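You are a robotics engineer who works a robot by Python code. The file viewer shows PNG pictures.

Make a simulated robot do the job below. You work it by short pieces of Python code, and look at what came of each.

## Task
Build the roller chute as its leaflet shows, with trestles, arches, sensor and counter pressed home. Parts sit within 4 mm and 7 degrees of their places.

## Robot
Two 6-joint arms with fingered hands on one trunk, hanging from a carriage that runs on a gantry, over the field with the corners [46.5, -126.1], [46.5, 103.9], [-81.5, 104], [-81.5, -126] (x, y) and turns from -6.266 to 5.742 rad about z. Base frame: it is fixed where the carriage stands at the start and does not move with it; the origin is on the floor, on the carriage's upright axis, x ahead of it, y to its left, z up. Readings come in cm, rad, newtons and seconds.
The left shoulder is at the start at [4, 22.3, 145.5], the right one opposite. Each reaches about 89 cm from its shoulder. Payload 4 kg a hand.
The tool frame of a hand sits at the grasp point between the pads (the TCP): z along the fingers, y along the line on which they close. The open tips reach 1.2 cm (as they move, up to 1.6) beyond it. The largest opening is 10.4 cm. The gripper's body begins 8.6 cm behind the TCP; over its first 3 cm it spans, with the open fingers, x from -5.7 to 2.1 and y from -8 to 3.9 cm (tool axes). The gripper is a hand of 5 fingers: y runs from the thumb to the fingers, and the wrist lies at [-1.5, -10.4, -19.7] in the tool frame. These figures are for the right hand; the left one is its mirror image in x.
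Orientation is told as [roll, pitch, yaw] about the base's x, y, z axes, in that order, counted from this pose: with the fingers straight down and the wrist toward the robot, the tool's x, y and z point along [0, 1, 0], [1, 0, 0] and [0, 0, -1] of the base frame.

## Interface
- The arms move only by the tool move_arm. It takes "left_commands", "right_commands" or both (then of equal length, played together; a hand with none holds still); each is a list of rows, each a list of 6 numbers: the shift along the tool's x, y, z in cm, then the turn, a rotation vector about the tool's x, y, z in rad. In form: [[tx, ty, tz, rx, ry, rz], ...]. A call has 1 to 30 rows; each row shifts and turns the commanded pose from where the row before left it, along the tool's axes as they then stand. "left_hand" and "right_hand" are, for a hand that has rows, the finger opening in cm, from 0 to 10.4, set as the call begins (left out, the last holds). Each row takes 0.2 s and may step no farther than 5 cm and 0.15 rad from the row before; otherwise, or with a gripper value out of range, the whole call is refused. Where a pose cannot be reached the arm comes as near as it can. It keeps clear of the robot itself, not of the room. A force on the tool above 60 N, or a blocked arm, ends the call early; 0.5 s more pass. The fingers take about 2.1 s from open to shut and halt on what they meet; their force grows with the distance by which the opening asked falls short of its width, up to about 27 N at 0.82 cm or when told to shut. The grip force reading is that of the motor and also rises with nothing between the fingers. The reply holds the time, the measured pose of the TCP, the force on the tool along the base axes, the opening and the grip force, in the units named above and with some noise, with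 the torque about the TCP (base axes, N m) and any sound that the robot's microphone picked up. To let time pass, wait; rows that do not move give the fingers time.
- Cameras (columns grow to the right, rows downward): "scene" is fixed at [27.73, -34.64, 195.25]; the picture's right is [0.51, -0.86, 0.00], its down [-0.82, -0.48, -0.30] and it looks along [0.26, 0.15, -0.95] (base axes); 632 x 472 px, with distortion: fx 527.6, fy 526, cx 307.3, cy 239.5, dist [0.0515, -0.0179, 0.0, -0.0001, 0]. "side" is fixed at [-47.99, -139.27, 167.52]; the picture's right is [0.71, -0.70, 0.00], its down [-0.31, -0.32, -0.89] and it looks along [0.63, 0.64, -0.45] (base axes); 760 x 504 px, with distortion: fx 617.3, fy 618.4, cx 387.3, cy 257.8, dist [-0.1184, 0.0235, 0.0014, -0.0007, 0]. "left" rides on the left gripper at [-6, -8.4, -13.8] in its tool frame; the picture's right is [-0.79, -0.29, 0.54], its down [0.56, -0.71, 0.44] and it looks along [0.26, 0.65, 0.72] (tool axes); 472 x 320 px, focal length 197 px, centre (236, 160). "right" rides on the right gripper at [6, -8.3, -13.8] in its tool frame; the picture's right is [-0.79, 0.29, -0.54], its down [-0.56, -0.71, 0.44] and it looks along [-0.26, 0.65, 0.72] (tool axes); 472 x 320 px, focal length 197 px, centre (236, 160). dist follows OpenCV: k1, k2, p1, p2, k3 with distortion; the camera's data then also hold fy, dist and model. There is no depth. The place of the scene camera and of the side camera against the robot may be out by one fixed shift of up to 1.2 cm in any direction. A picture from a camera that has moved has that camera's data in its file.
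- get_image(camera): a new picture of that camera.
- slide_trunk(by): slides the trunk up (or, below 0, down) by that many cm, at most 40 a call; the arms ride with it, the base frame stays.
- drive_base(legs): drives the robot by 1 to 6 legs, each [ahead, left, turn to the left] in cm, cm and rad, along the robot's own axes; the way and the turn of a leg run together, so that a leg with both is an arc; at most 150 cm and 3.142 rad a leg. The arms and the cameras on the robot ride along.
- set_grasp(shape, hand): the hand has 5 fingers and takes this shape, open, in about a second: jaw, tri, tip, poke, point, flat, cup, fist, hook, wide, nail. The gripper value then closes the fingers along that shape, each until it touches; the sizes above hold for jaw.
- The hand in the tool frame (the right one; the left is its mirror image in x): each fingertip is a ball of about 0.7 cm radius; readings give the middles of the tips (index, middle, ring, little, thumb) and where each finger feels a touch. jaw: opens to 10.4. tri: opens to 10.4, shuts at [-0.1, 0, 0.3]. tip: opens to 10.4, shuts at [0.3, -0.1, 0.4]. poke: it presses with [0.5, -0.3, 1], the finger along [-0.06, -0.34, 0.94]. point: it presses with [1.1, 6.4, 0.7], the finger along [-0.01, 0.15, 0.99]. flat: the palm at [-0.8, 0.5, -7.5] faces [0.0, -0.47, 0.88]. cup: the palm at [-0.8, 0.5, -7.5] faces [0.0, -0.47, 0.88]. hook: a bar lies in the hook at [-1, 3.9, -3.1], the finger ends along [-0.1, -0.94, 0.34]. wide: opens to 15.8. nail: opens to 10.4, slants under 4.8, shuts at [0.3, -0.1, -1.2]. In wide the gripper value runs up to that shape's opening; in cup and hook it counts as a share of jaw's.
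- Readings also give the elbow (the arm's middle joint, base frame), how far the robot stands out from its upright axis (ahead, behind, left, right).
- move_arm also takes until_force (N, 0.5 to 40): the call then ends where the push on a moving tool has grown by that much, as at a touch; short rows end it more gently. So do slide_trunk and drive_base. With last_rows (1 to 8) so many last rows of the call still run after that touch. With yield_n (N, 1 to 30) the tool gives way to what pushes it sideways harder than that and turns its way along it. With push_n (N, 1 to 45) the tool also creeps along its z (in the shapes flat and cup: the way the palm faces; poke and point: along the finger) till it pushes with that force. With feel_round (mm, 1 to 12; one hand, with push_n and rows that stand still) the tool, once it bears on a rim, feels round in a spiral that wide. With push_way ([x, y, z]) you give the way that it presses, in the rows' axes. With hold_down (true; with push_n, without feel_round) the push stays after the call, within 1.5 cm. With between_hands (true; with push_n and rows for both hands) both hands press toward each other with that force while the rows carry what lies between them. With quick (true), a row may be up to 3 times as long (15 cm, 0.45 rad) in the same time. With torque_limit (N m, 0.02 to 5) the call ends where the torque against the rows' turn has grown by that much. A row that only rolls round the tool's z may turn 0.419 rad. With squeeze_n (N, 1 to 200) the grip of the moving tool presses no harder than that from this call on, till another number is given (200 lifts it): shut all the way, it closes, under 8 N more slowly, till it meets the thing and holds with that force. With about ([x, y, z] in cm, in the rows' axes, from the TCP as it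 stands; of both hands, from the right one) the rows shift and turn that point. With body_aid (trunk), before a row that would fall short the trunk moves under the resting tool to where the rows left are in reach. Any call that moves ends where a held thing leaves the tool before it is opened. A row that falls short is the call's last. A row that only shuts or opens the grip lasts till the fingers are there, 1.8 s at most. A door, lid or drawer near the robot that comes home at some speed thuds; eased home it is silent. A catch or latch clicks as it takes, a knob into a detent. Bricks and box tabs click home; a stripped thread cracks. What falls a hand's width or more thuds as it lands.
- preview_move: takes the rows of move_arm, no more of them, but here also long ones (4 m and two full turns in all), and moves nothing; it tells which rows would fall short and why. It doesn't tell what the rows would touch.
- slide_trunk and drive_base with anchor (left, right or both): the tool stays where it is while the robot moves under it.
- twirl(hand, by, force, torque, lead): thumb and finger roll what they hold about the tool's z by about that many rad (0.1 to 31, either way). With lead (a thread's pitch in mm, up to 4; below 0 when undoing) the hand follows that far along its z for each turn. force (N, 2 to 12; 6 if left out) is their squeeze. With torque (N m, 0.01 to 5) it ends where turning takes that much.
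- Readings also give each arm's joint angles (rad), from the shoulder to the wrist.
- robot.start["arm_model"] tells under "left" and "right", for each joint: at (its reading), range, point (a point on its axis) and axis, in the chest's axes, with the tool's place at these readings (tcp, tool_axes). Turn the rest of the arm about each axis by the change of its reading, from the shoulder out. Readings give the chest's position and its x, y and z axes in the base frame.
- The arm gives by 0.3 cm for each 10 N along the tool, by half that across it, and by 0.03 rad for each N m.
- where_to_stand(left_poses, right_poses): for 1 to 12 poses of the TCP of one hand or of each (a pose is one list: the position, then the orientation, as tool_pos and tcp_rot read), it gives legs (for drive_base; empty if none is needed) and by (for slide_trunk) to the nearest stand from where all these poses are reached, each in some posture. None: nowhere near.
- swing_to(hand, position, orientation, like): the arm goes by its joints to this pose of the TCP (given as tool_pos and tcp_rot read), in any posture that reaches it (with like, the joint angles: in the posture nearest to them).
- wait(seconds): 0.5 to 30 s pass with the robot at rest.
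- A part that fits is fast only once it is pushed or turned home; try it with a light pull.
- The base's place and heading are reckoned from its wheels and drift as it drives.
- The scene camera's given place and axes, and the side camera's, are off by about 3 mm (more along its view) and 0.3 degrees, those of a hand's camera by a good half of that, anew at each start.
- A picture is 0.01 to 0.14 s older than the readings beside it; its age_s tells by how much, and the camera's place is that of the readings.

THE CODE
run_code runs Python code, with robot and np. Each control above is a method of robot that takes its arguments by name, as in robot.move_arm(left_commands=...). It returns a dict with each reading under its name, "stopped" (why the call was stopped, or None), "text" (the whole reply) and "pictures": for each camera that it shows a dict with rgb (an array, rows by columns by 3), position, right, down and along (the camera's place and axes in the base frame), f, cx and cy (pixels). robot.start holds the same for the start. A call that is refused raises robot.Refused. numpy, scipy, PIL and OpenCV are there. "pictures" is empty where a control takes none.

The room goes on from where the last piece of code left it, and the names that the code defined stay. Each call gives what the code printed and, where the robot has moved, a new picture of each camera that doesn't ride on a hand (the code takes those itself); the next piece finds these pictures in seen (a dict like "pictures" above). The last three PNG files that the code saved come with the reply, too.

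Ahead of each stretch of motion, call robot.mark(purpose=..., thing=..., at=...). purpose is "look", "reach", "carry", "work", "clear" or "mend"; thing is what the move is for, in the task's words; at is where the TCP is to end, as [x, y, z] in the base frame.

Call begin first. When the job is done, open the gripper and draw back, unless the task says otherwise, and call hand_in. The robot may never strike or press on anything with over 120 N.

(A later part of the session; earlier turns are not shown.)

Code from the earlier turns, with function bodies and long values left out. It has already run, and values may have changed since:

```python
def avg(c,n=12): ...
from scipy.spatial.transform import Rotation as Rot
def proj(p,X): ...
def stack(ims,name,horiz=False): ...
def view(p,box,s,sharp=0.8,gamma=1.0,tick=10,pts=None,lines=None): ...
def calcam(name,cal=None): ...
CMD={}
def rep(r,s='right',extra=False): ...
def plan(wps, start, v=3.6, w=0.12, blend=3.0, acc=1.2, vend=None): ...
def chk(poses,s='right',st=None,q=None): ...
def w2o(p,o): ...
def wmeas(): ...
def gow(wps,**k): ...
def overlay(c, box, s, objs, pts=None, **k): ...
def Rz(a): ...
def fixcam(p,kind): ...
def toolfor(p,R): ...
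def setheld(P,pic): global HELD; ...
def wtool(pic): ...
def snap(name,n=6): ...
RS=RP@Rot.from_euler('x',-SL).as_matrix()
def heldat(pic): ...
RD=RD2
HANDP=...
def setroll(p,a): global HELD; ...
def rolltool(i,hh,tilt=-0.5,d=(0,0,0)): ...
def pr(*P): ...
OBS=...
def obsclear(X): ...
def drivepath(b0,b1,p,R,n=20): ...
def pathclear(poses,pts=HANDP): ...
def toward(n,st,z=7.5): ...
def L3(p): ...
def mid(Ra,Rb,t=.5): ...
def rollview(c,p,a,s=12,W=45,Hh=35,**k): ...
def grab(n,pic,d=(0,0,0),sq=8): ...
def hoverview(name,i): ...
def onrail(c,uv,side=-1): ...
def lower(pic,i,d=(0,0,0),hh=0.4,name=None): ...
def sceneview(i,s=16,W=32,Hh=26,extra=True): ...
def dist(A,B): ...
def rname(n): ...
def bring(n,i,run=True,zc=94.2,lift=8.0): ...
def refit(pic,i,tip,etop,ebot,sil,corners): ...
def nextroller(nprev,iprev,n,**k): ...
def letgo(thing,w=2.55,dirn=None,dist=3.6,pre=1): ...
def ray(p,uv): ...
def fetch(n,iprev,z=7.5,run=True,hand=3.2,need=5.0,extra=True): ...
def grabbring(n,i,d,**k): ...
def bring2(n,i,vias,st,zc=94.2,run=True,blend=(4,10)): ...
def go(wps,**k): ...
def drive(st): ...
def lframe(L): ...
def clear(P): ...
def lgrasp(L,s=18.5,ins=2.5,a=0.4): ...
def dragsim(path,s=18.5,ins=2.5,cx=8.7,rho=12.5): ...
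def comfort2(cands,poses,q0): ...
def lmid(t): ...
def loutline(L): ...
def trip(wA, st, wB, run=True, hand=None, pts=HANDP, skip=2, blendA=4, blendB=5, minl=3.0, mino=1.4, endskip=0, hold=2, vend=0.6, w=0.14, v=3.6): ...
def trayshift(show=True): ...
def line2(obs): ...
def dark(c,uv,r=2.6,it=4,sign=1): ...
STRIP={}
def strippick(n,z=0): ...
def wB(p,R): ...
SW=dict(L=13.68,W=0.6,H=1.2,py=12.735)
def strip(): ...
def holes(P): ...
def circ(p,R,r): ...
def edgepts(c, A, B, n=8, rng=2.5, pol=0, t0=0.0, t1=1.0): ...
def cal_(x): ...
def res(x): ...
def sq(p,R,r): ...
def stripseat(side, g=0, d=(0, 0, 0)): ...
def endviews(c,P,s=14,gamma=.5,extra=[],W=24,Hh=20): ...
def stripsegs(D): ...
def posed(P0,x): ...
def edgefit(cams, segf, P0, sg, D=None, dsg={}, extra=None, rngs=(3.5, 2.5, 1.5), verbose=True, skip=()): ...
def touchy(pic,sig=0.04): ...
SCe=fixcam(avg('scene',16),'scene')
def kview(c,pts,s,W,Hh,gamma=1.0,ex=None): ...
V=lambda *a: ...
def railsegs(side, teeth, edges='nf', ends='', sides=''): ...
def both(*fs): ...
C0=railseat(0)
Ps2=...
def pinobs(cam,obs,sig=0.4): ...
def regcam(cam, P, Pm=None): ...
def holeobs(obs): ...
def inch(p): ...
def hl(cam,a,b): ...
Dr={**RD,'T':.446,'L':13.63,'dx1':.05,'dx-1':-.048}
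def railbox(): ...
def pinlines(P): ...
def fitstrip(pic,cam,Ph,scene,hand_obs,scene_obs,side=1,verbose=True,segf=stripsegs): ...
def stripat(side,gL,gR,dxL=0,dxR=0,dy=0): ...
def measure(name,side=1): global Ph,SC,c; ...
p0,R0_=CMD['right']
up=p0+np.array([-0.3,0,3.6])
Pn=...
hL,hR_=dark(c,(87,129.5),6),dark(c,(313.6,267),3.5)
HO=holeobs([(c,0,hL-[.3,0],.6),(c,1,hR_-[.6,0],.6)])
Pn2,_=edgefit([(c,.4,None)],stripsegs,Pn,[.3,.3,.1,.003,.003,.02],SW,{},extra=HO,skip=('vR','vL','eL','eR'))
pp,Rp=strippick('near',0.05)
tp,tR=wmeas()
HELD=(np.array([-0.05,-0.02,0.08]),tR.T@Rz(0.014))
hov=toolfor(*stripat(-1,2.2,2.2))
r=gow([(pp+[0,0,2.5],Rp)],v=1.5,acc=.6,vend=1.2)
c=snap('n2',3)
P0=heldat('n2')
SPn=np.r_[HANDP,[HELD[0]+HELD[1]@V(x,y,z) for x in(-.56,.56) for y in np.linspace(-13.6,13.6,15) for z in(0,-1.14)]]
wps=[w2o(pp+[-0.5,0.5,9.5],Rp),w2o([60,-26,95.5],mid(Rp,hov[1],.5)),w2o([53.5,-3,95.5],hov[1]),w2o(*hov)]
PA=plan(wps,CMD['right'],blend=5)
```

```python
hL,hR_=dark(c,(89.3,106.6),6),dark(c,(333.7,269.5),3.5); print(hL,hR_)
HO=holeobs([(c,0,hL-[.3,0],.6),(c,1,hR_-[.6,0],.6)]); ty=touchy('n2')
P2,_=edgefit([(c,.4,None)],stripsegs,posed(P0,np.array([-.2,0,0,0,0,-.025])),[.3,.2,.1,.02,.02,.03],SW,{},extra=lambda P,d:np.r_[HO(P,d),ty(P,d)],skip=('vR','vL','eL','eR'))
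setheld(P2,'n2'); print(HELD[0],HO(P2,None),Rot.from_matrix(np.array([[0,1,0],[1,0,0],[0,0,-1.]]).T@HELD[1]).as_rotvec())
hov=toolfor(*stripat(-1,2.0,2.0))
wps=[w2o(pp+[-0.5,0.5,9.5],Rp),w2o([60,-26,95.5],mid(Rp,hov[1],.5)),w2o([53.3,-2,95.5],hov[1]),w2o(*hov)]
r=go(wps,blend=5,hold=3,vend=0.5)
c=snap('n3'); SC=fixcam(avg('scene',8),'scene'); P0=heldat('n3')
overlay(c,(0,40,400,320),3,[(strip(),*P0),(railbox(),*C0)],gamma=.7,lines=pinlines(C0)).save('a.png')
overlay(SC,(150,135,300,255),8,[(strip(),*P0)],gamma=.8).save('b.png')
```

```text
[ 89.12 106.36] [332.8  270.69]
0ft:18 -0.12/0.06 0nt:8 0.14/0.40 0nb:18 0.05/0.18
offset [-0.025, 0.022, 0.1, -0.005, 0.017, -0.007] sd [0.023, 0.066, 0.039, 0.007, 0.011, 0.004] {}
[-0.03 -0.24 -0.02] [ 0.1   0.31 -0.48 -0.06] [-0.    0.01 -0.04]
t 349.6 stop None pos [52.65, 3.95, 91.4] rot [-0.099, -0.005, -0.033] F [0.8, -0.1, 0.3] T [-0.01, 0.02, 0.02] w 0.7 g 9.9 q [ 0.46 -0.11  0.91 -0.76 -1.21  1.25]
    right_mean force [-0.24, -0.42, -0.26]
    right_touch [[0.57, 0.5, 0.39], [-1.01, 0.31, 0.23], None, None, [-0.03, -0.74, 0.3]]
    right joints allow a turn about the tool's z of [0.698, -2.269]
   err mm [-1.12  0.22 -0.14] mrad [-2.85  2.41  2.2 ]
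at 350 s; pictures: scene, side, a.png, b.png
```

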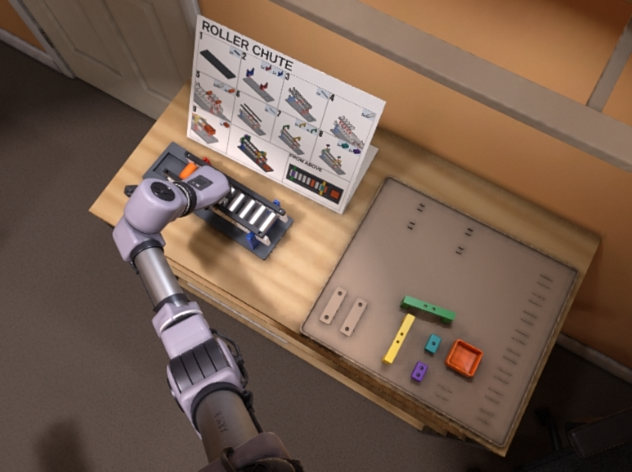

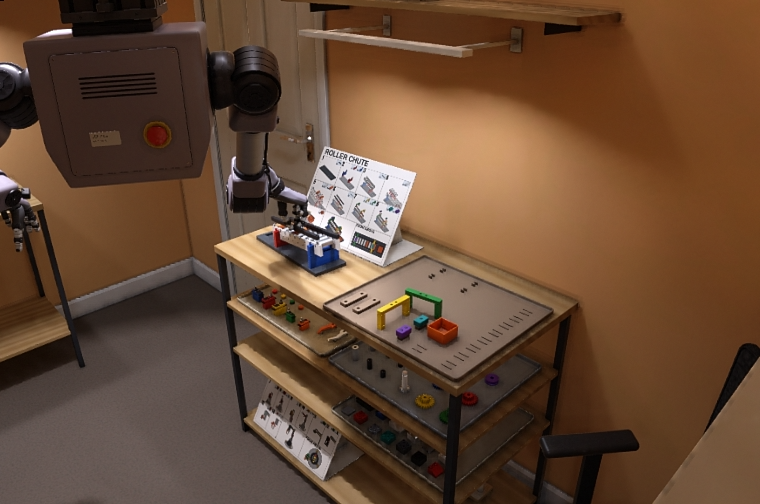

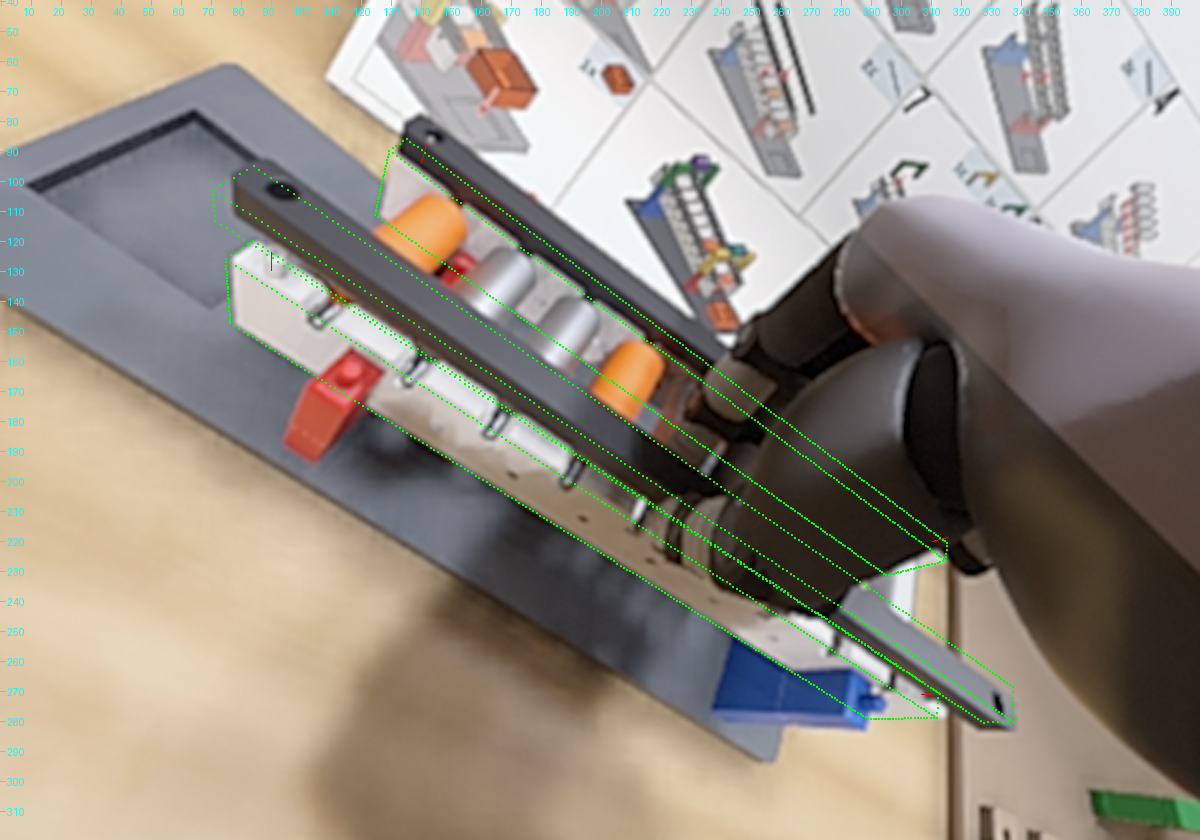

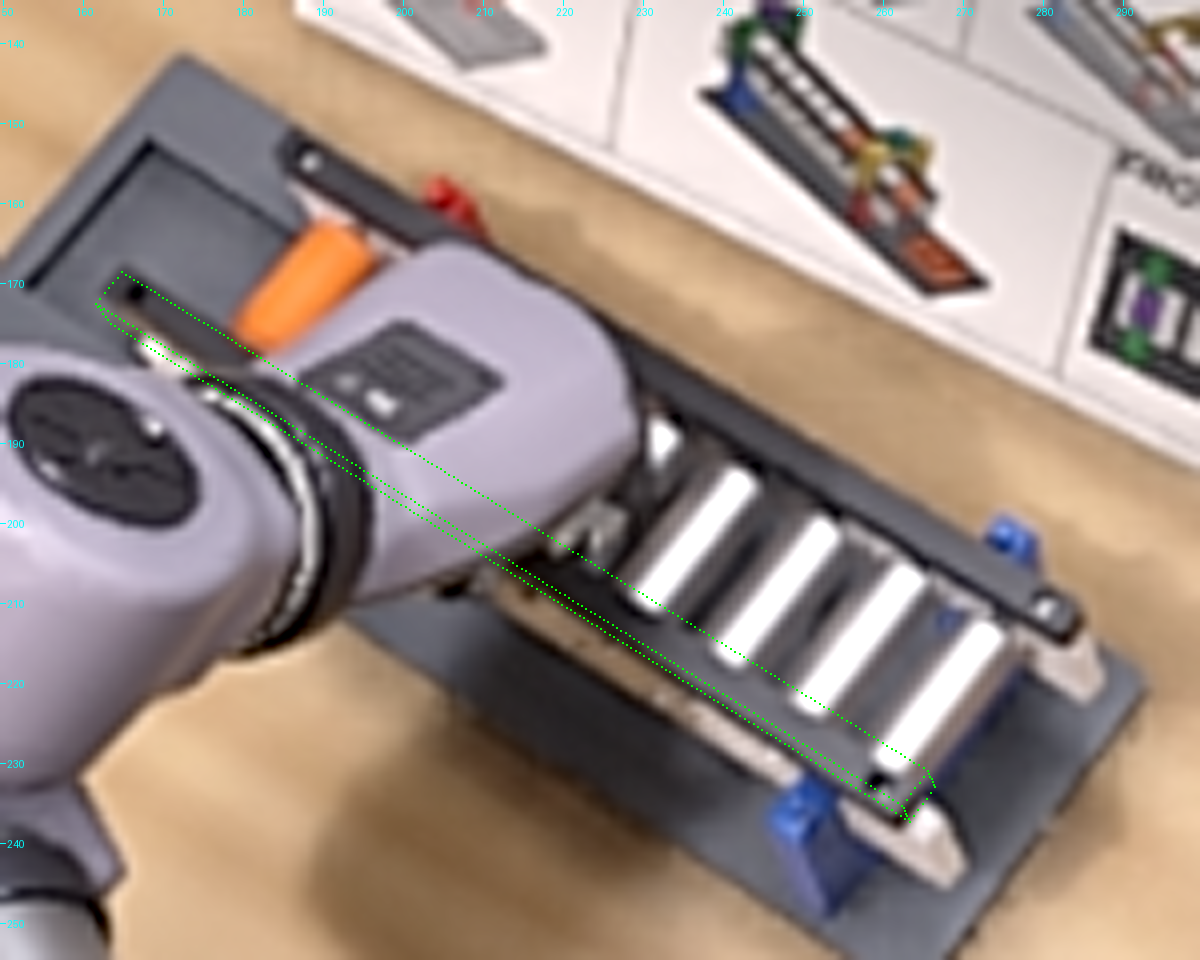

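```python
def nearsegs(D):
    T=D['T']; x0=-3.22; H=RD['H']; L=D['L']
    S=[('nb',V(x0-T,13,0),V(x0-T,11.5,0),3),('nb',V(x0-T,7.5,0),V(x0-T,-6,0),12),('vL',V(x0-T,L,.5),V(x0-T,L,H-.6),5),('L',V(x0-T+.15,L,H),V(x0+T-.2,L,H),3),
       ('vLf',V(-x0-T,L,.8),V(-x0-T,L,H-.5),5),('vR',V(x0-T,-L,.5),V(x0-T,-L,H-.3),5),('sb',V(-x0-.55,13,H),V(-x0-.55,12,H),2)]
    return S
def farstripsegs(D):
    H=RD['H']+SW['H']
    return [('sft',V(3.22+.55,13,H),V(3.22+.55,3,H),8)]
def regnear(cam):
    P,_=edgefit([(cam,.4,None)],both(nearsegs,farstripsegs,railsegs(-1,[1,2,6,7,8,9],'n')),C0,[.2,.2,.2,.004,.004,.004],Dr,{},rngs=(2.5,2,1.5)); return P
Ph=regnear(c)
hL,hR_=dark(c,(93.3,103),6),dark(c,(332,273.3),3.5); sL,sR=dark(SC,(166.4,171),2.2),dark(SC,(259.2,232),2.0); print(hL,hR_,sL,sR)
P2,c2,S2=fitstrip('n3',c,Ph,SC,[(0,hL-[.3,0]),(1,hR_-[.6,0])],[(0,sL,.35),(1,sR,.35)])
stack([endviews(c2,P2,gamma=.8),endviews(S2,P2,s=28,W=12,Hh=10,gamma=.8)],'b.png')
overlay(c2,(50,60,340,300),4,[(railbox(),*C0)],gamma=.8,lines=pinlines(C0)).save('a.png')
```

```text
0nb:15 -0.19/0.12 0vL:5 -0.10/0.10 0L:3 0.23/0.04 0vLf:4 -0.20/0.07 0vR:2 0.68/0.13 0sb:2 0.20/0.04 0sft:8 0.09/0.08 0n-1:15 -0.10/0.55
offset [-0.003, -0.185, 0.255, 0.002, 0.002, 0.004] sd [0.019, 0.019, 0.036, 0.003, 0.003, 0.001] {}
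[ 93.71 103.36] [332.21 274.05] [166.52 171.19] [258.91 232.25]
0ft:17 0.04/0.38 0nt:9 -0.09/0.57 0nb:17 -0.21/0.78
offset [-0.008, -0.012, 0.009, 0.002, 0.039, 0.001] sd [0.03, 0.048, 0.047, 0.005, 0.015, 0.003] {'W': 0.568, 'H': 1.148}
[[-2.988, 12.932, 6.402], [-3.64, -12.53, 6.385]] res [-0.46 -0.06  0.34 -0.45  0.51 -0.33  0.2   0.93]
[[-3.002, 12.92, 6.434], [-3.642, -12.542, 6.371]] res [-0.44 -0.2   0.26 -0.31  0.37 -0.31  0.35  1.11]
in tool [ 0.15 -0.23  0.19] [ 0.    0.05 -0.06]
at 350 s; pictures: t.png, b.png, a.png
```

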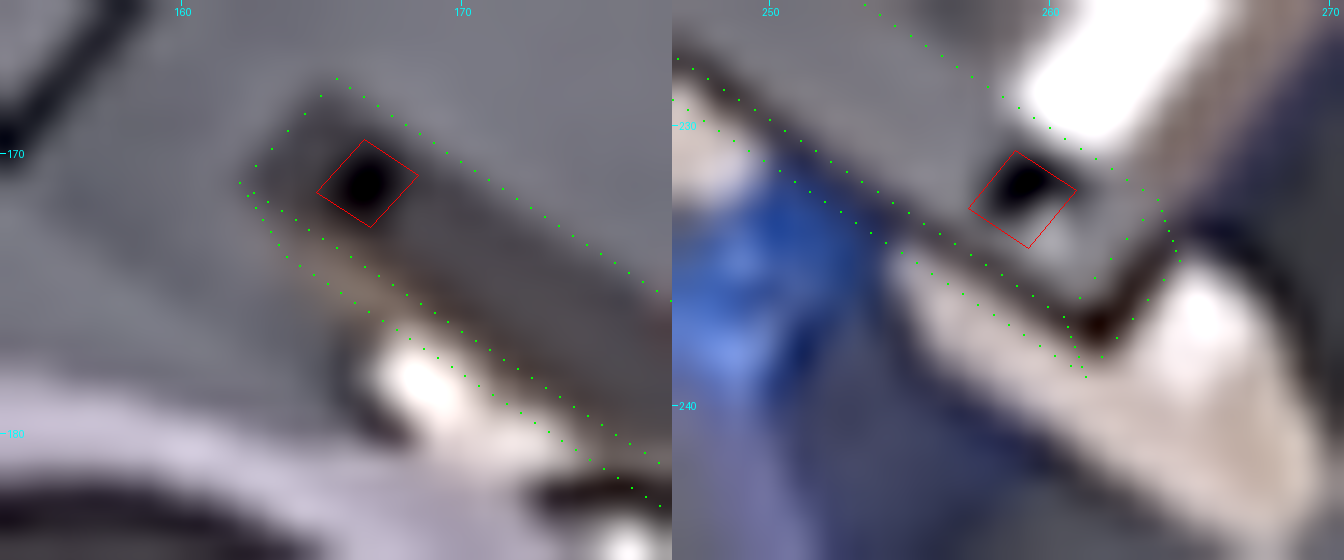

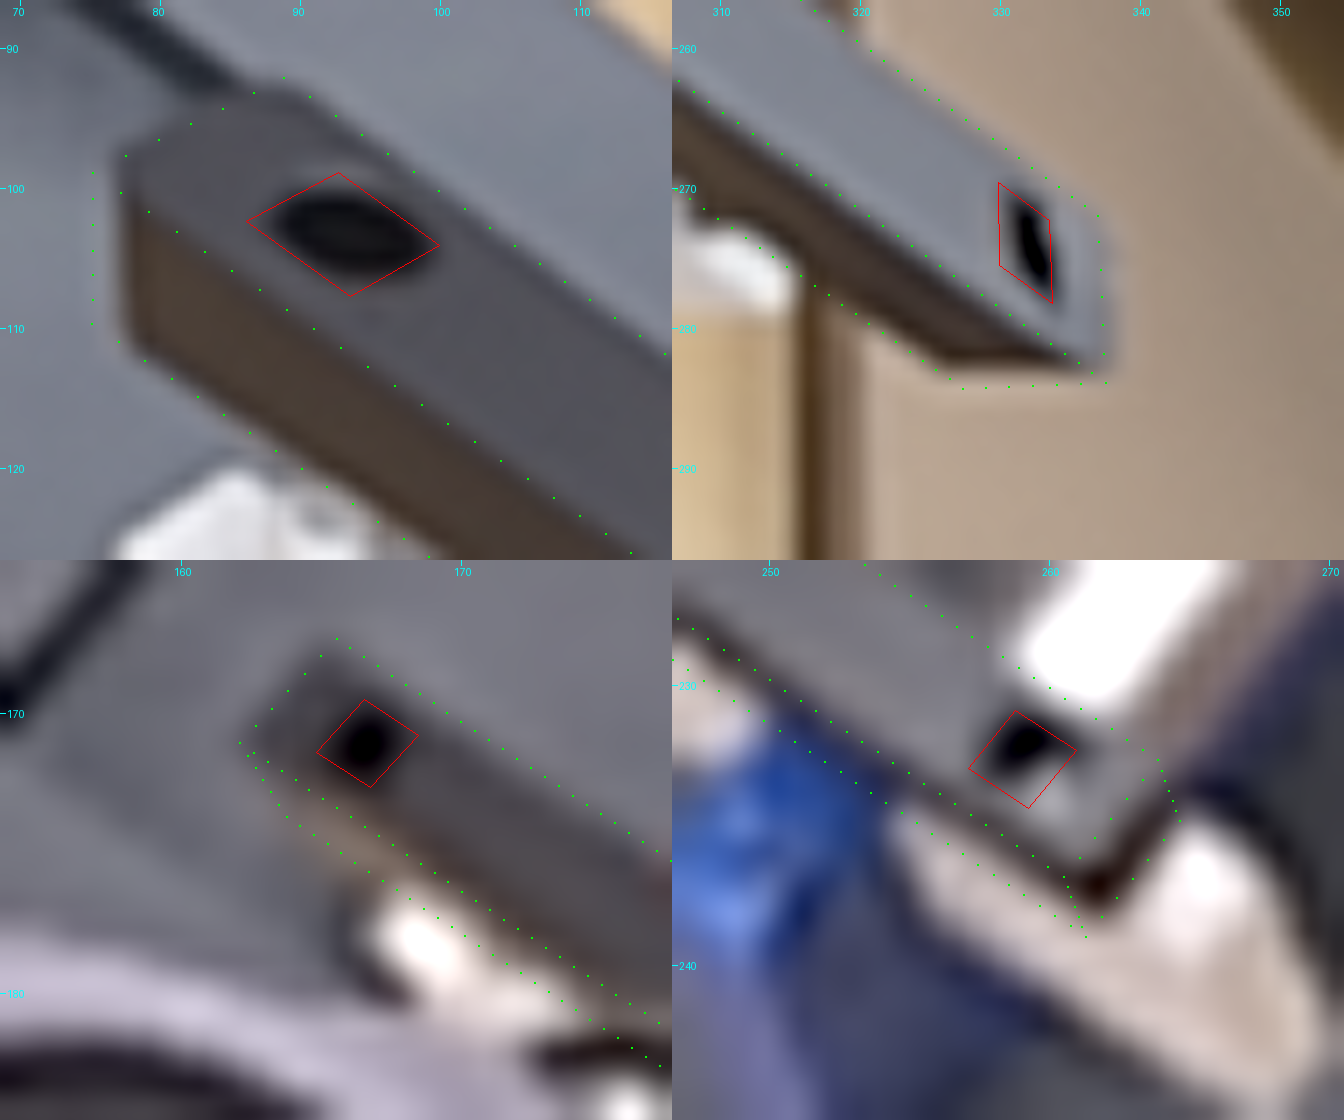

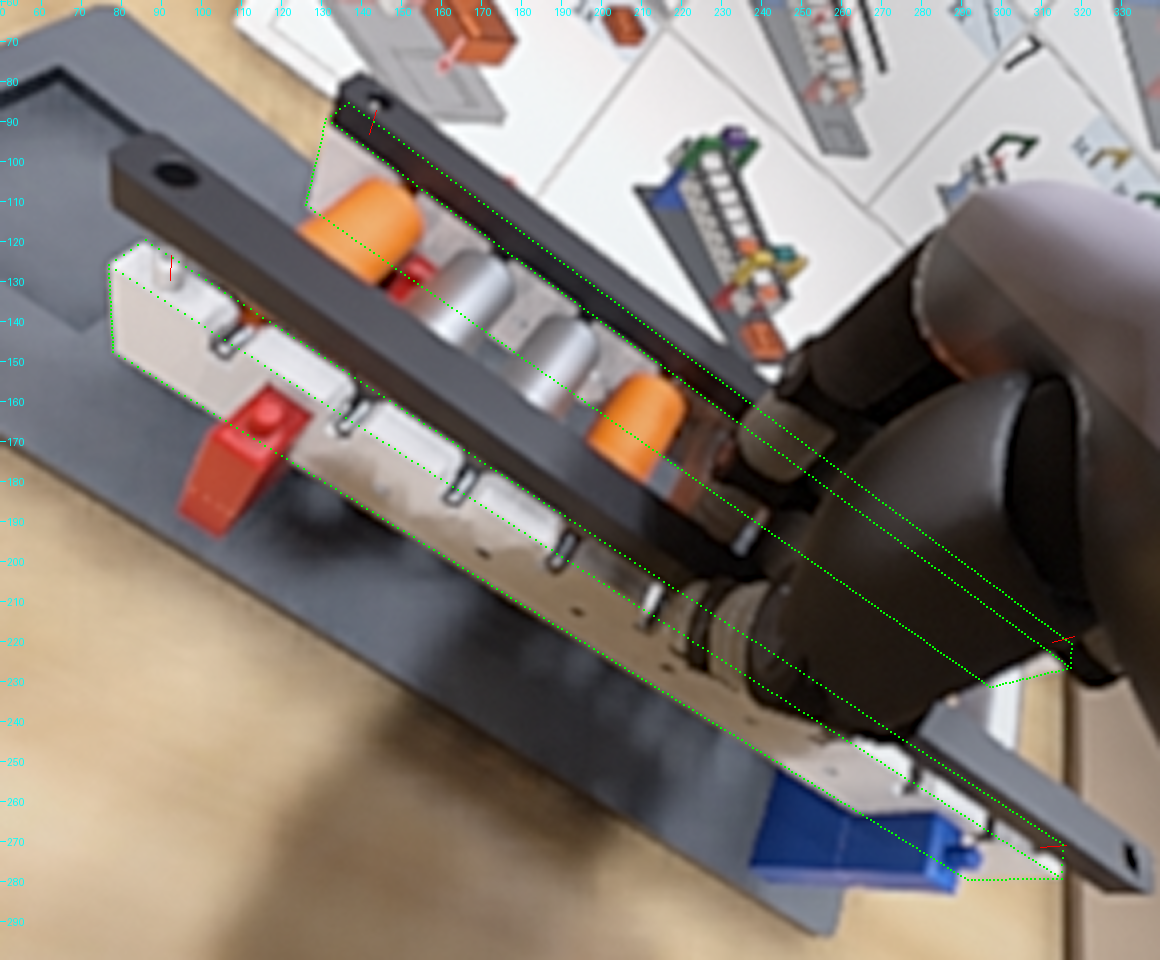

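```python
setheld(P2,'n3'); CMD['right']=w2o(*wtool('n3'))
Pt=stripat(-1,1.1,1.2); print([np.round(inch(q),3).tolist() for q in holes(Pt)])
r=gow([toolfor(*Pt)],v=0.6,w=0.02,hold=2)
def meas2(name):
    global c,SC,Ph,P2,c2,S2,hL,hR_
    c=snap(name); SC=fixcam(avg('scene',8),'scene'); Ph=regnear(c); P0=heldat(name)
    hL,hR_=dark(c,hL,6),dark(c,hR_,3.5); sL,sR=[dark(SC,proj(regcam(SC,Ps2),q)[0],2.2) for q in holes(P0)]; print(hL,hR_,sL,sR)
    P2,c2,S2=fitstrip(name,c,Ph,SC,[(0,hL-[.3,0]),(1,hR_-[.6,0])],[(0,sL,.35),(1,sR+[.15,.35],.5)])
    stack([endviews(c2,P2,gamma=.8),endviews(S2,P2,s=28,W=12,Hh=10,gamma=.8)],'b.png')
meas2('n4')
```

```text
[[-3.22, 12.735, 5.722], [-3.22, -12.735, 5.822]]
t 350.6 stop None pos [52.79, 3.69, 90.77] rot [-0.105, -0.042, -0.001] F [-0.4, -0.2, -0.4] T [0.04, 0.03, -0.04] w 0.71 g 10.2 q [ 0.44 -0.11  0.91 -0.81 -1.17  1.26]
    right_mean force [-0.1, 0.17, -0.49]
    right_touch [[0.65, 0.43, 0.26], [-0.98, 0.33, 0.35], None, None, [-0.01, -0.7, 0.38]]
    right joints allow a turn about the tool's z of [0.524, -2.269]
   err mm [ 0.09  0.94 -0.77] mrad [ 3.7  -0.78  1.98]
0nb:15 -0.17/0.13 0vL:5 -0.03/0.07 0L:2 0.20/0.04 0vLf:4 -0.21/0.08 0vR:2 0.53/0.00 0sb:2 0.18/0.04 0sft:8 0.08/0.12 0n-1:6 -0.16/0.48
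offset [0.001, -0.06, 0.217, 0.003, 0.002, 0.005] sd [0.019, 0.02, 0.033, 0.003, 0.003, 0.002] {}
[ 94.71 102.16] [331.92 274.46] [167.76 173.55] [261.81 232.74]
0ft:15 0.08/0.41 0nt:9 -0.17/0.55 0nb:18 -0.01/0.29
offset [0.011, 0.025, -0.013, -0.003, -0.019, -0.002] sd [0.032, 0.055, 0.046, 0.005, 0.015, 0.003] {'W': 0.559, 'H': 1.136}
[[-3.221, 12.644, 5.917], [-3.233, -12.824, 5.65]] res [ 0.01 -0.02 -0.03  0.01  0.05  0.08 -0.1  -0.09]
[[-3.184, 12.669, 5.869], [-3.248, -12.8, 5.673]] res [ 0.09 -0.05  0.05  0.05  0.32 -0.15 -0.42 -0.18]
in tool [-0.02 -0.23  0.12] [ 0.01  0.03 -0.07]
at 351 s; pictures: scene, side, t.png, b.png
```

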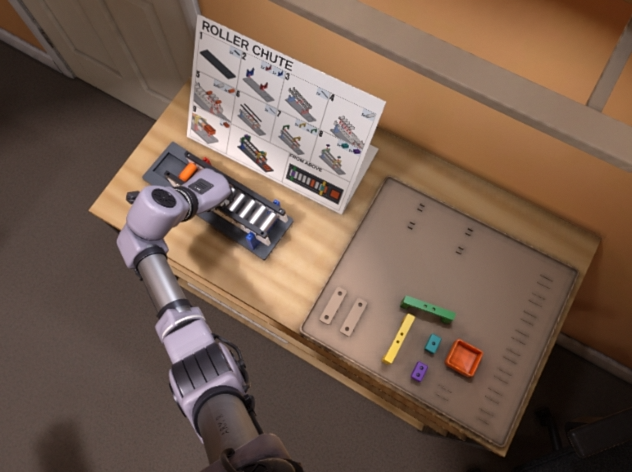

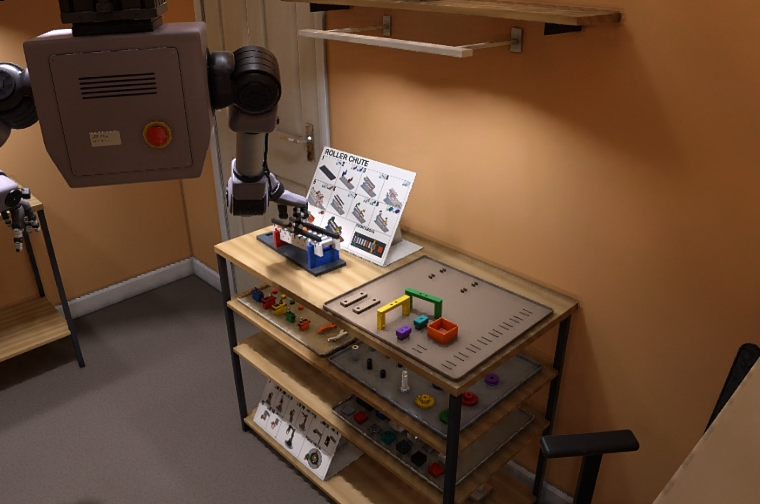

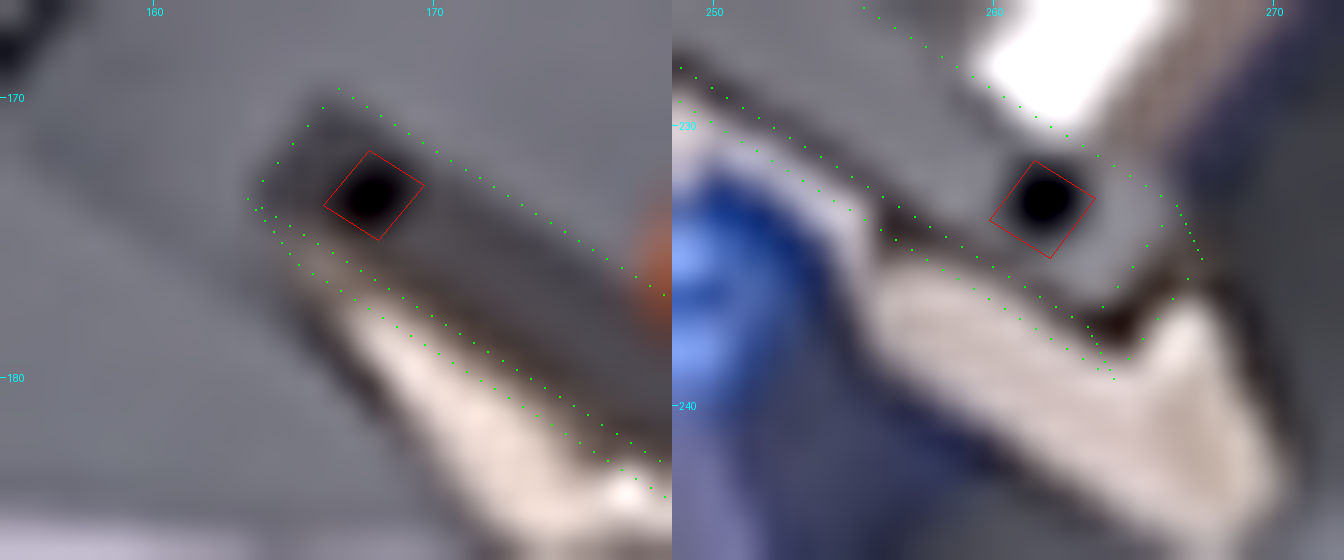

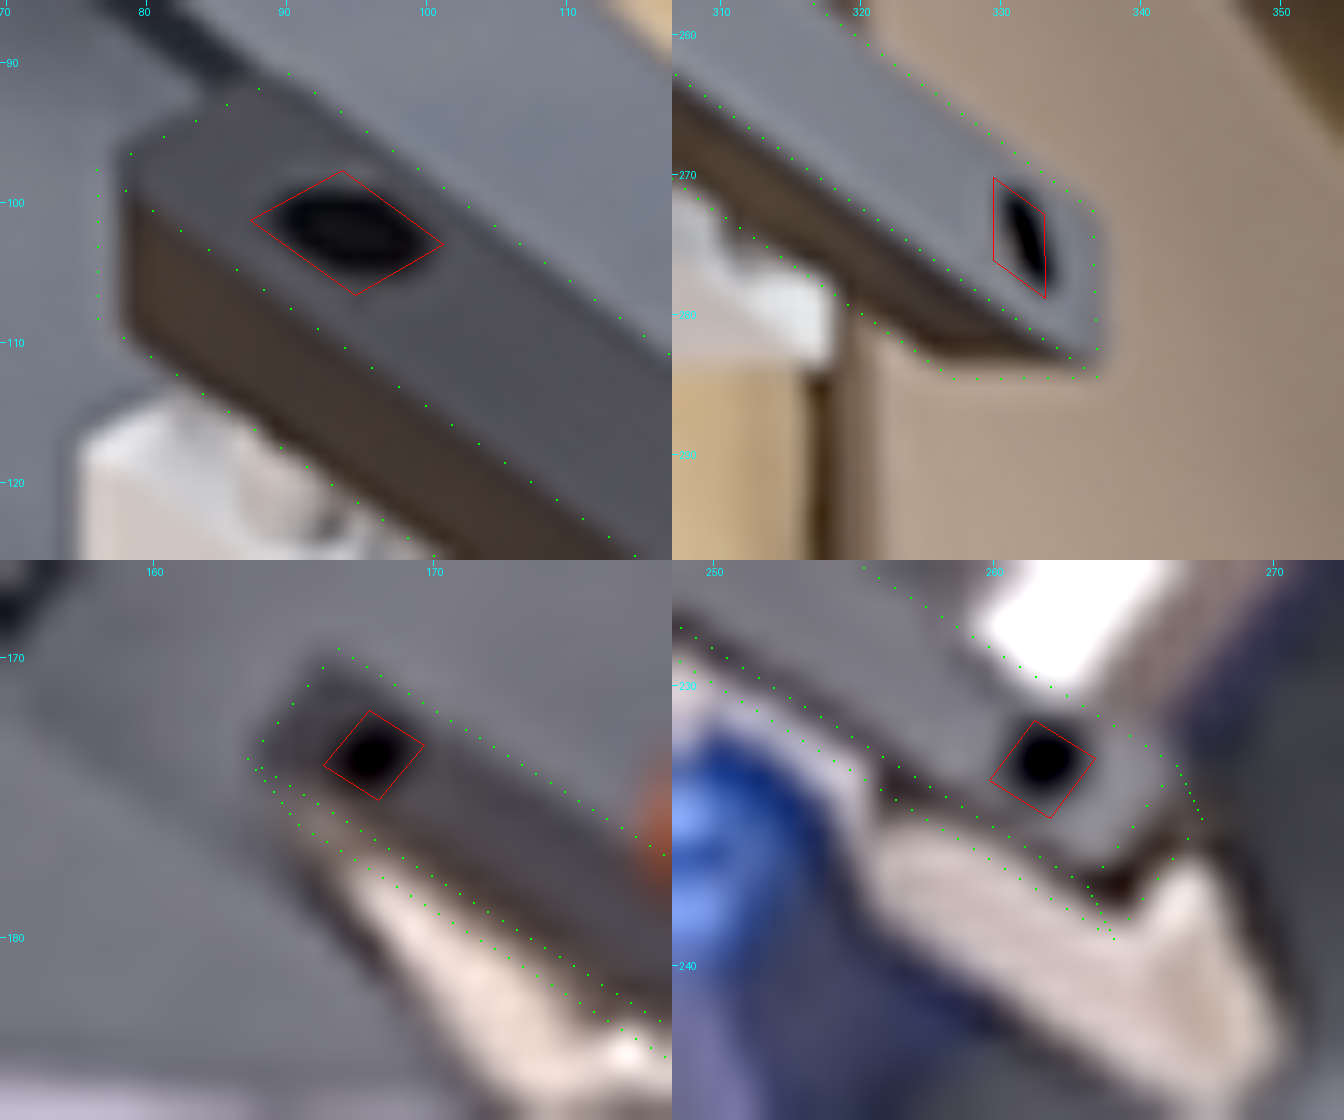

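```python
setheld(P2,'n4'); CMD['right']=w2o(*wtool('n4'))
r=gow([toolfor(*stripat(-1,1.05,1.0,dy=-0.02)),toolfor(*stripat(-1,-0.05,-0.05,dy=-0.02))],v=0.25,w=0.01,blend=0.05,hold=1,until_force=3)
c=snap('n5'); SC=fixcam(avg('scene',8),'scene'); P0=heldat('n5'); print([np.round(inch(q),3).tolist() for q in holes(P0)])
stack([endviews(c,P0,gamma=.8),endviews(regcam(SC,Ps2),P0,s=28,W=12,Hh=10,gamma=.8)],'b.png')
view(c,(0,60,360,320),3,gamma=.7).save('a.png')
```

```text
t 352.3 stop stopped in row 6 (right hand): the force on the tool changed by as much as was asked; the commanded pose now lies on the row's line, as far along as the tool got pos [52.85, 3.63, 90.47] rot [-0.112, -0.029, 0.002] F [0.5, 0.4, 0.4] T [-0.02, 0.02, -0.02] w 0.79 g 10.2 q [ 0.45 -0.11  0.89 -0.79 -1.17  1.26]
    right_touch [[0.63, 0.41, 0.3], [-1.07, 0.26, 0.21], None, None, [0.01, -0.76, 0.32]]
    right joints allow a turn about the tool's z of [0.524, -2.269]
    stopped in row 6 (right hand) the force on the tool changed by as much as was asked; the commanded pose now lies on the row's line, as far along as the tool got
[[-3.094, 12.625, 5.46], [-3.138, -12.845, 5.467]]
at 352 s; pictures: scene, side, t.png, b.png, a.png
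```

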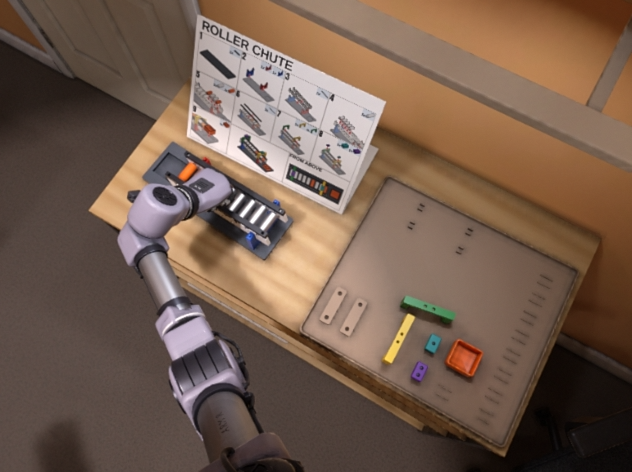

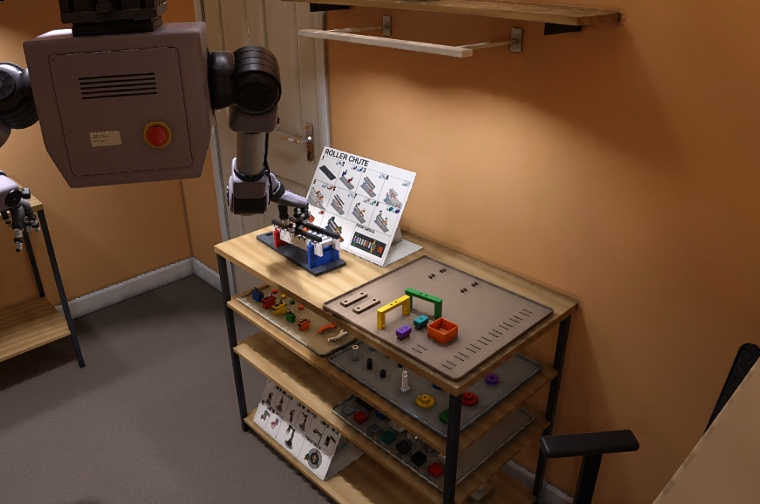

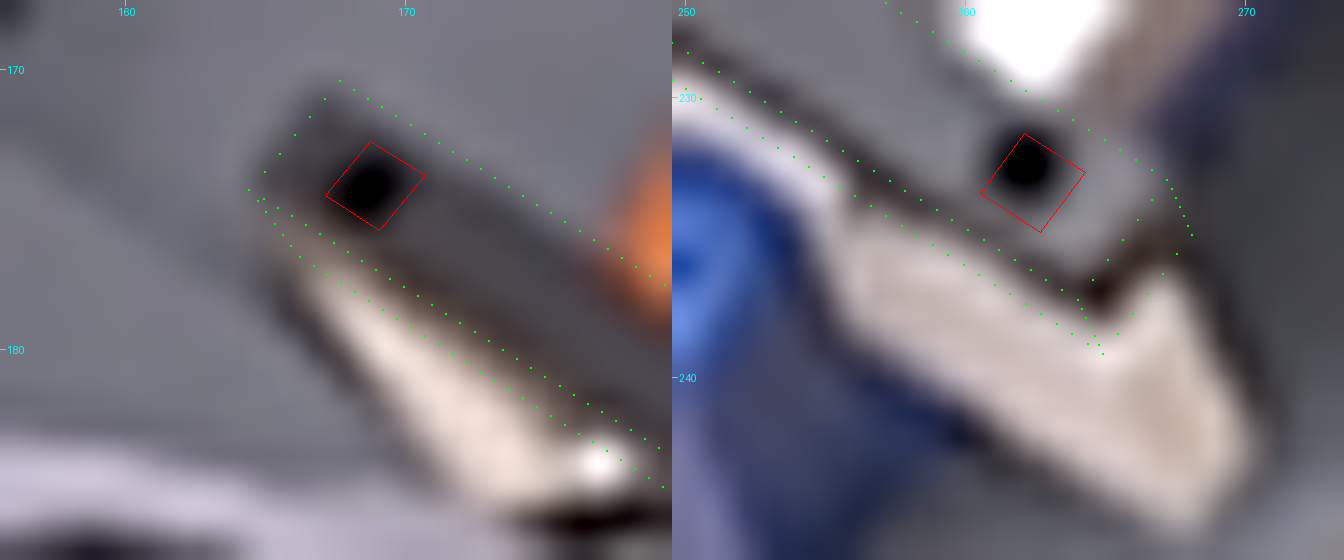

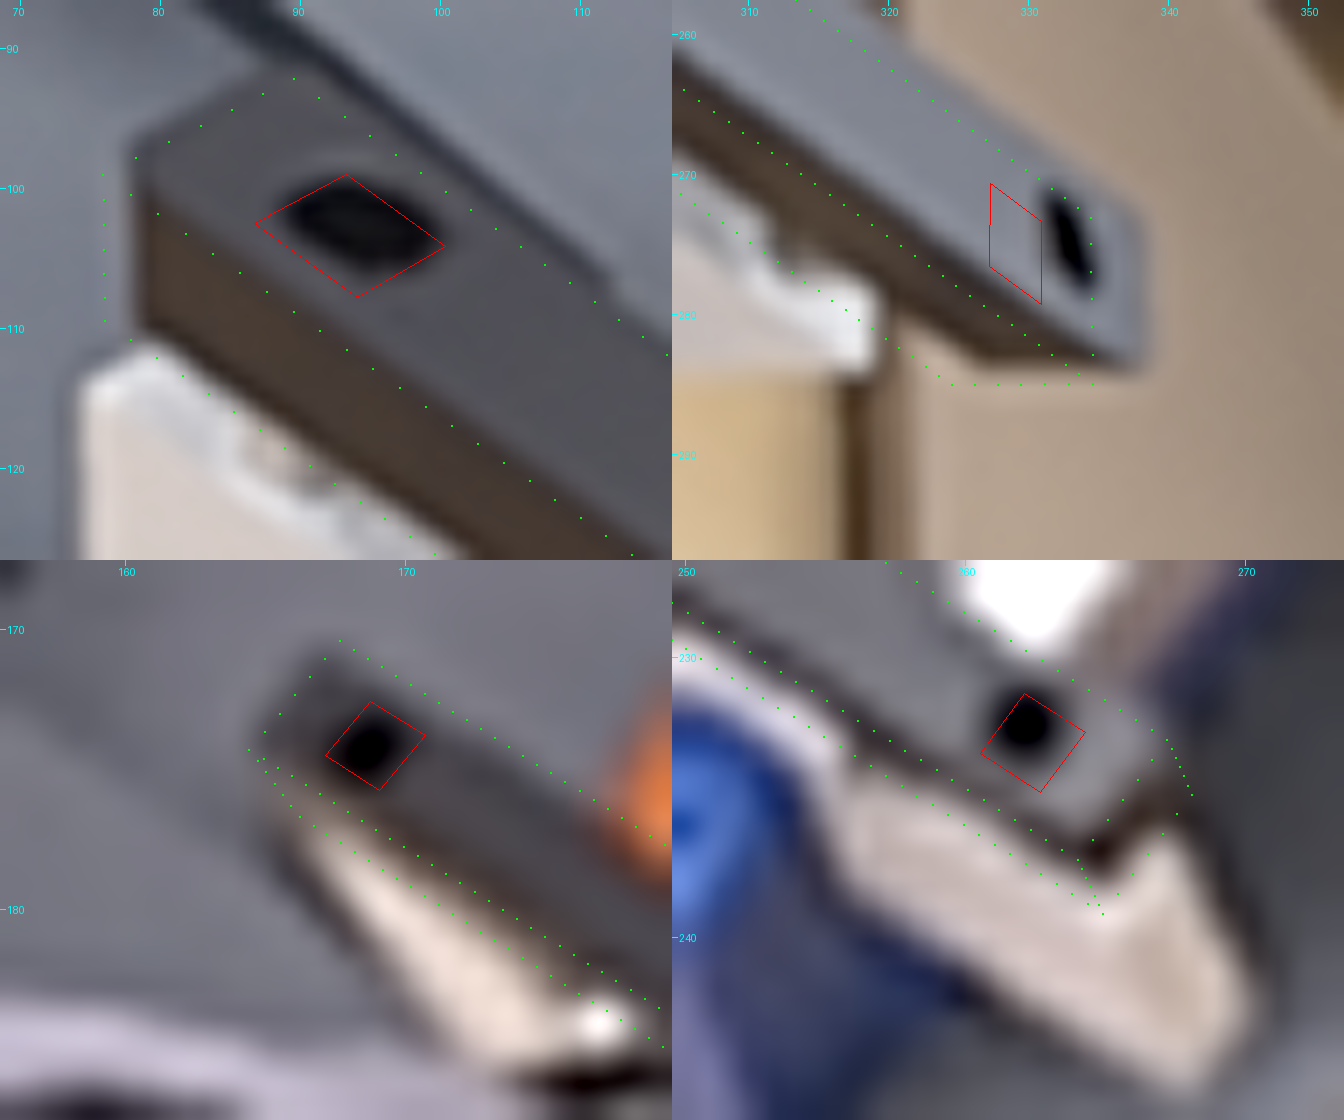

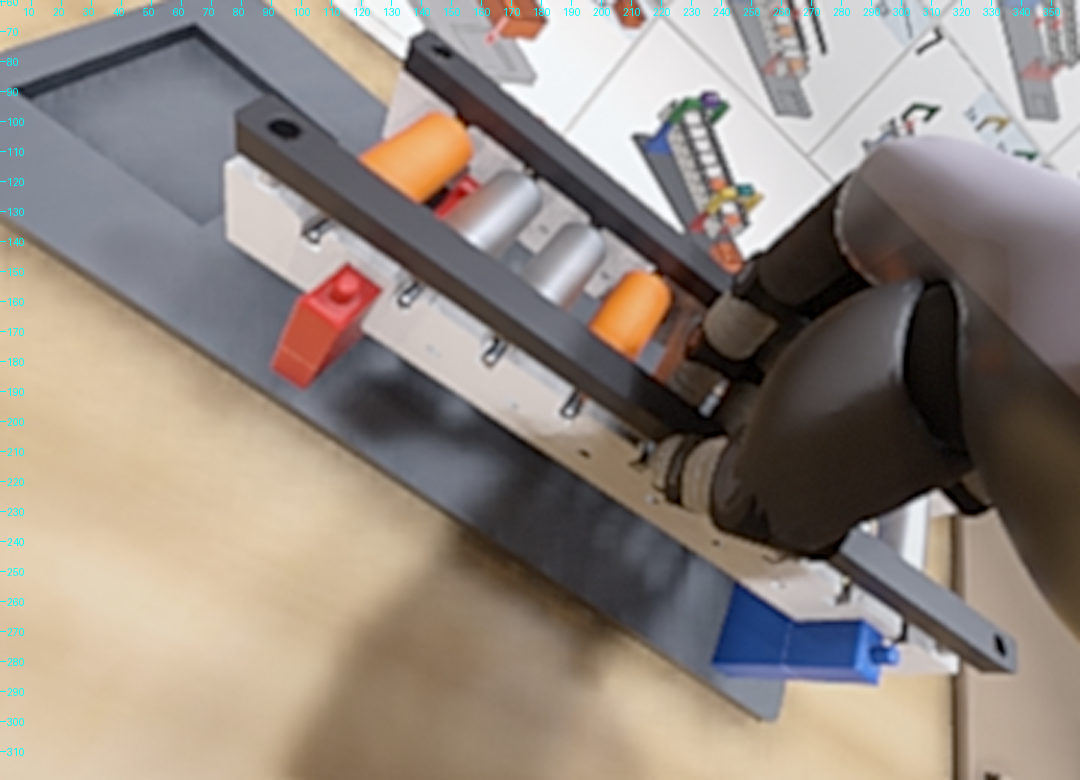

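```python
hL=np.array([94.5,102.7]); hR_=np.array([332.8,274.7])
Ph=regnear(c); hL,hR_=dark(c,hL,6),dark(c,hR_,3.5); sL,sR=dark(SC,(168.7,174.3),2.2),dark(SC,(262.1,232.5),2.2); print(hL,hR_,sL,sR)
P2,c2,S2=fitstrip('n5',c,Ph,SC,[(0,hL-[.3,0]),(1,hR_-[.6,0])],[(0,sL,.3),(1,sR,.3)])
c3=regcam(calcam('n3'),regnear(calcam('n3')))
def pinview(cam,s,e,sc,W,Hh,gamma=1.6):
    q=C0[0]+C0[1]@V(s*3.22,e*RD['py'],RD['H']); u,v=proj(cam,q+RS[:,2]*.3)[0]
    L=[(np.array([q+RS@V(.24*np.cos(a),.24*np.sin(a),k) for a in np.linspace(0,6.3,25)]),(255,0,0)) for k in(0,.7)]
    return overlay(cam,(int(u-W),int(v-Hh),int(u+W),int(v+Hh)),sc,[(railbox(),*C0)],gamma=gamma,lines=L)
S2e=regcam(SCe,Ps2)
stack([pinview(c3,-1,1,16,20,18,2.5),pinview(c3,-1,-1,16,20,18,2)],'a.png',True)
stack([pinview(S2e,-1,1,36,9,8,3),pinview(S2e,-1,-1,36,9,8,3)],'b.png',True)
stack([pinview(S2e,1,1,36,9,8,3),pinview(S2e,1,-1,36,9,8,3)],'c.png',True)
```

```text
0nb:15 -0.23/0.12 0vL:5 0.04/0.26 0L:2 0.01/0.14 0vLf:5 -0.15/0.09 0vR:2 0.57/0.00 0sb:2 0.03/0.01 0sft:8 0.09/0.14 0n-1:10 -0.37/0.66
offset [-0.001, -0.094, 0.197, 0.003, 0.009, 0.004] sd [0.019, 0.02, 0.033, 0.003, 0.003, 0.002] {}
[ 94.5  102.67] [332.9  274.78] [168.62 174.3 ] [262.08 232.48]
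0ft:15 0.11/0.51 0nt:9 -0.16/0.57 0nb:17 -0.00/0.19
offset [-0.006, 0.003, -0.01, 0.0, -0.009, -0.001] sd [0.029, 0.043, 0.043, 0.004, 0.014, 0.003] {'W': 0.564, 'H': 1.139}
[[-3.145, 12.678, 5.387], [-3.162, -12.791, 5.605]] res [-0.09 -0.2   0.24 -0.81  0.25  0.24 -0.22  0.97]
[[-3.135, 12.681, 5.382], [-3.185, -12.788, 5.589]] res [ 0.03 -0.3  -0.02 -0.41  0.34  0.12 -0.43  1.32]
in tool [ 0.04 -0.27  0.1 ] [ 0.    0.02 -0.07]
0nb:15 -0.19/0.12 0vL:5 -0.10/0.10 0L:3 0.23/0.04 0vLf:4 -0.20/0.07 0vR:2 0.68/0.13 0sb:2 0.20/0.04 0sft:8 0.09/0.08 0n-1:15 -0.10/0.55
offset [-0.003, -0.185, 0.255, 0.002, 0.002, 0.004] sd [0.019, 0.019, 0.036, 0.003, 0.003, 0.001] {}
at 352 s; pictures: a.png, b.png, c.png
```

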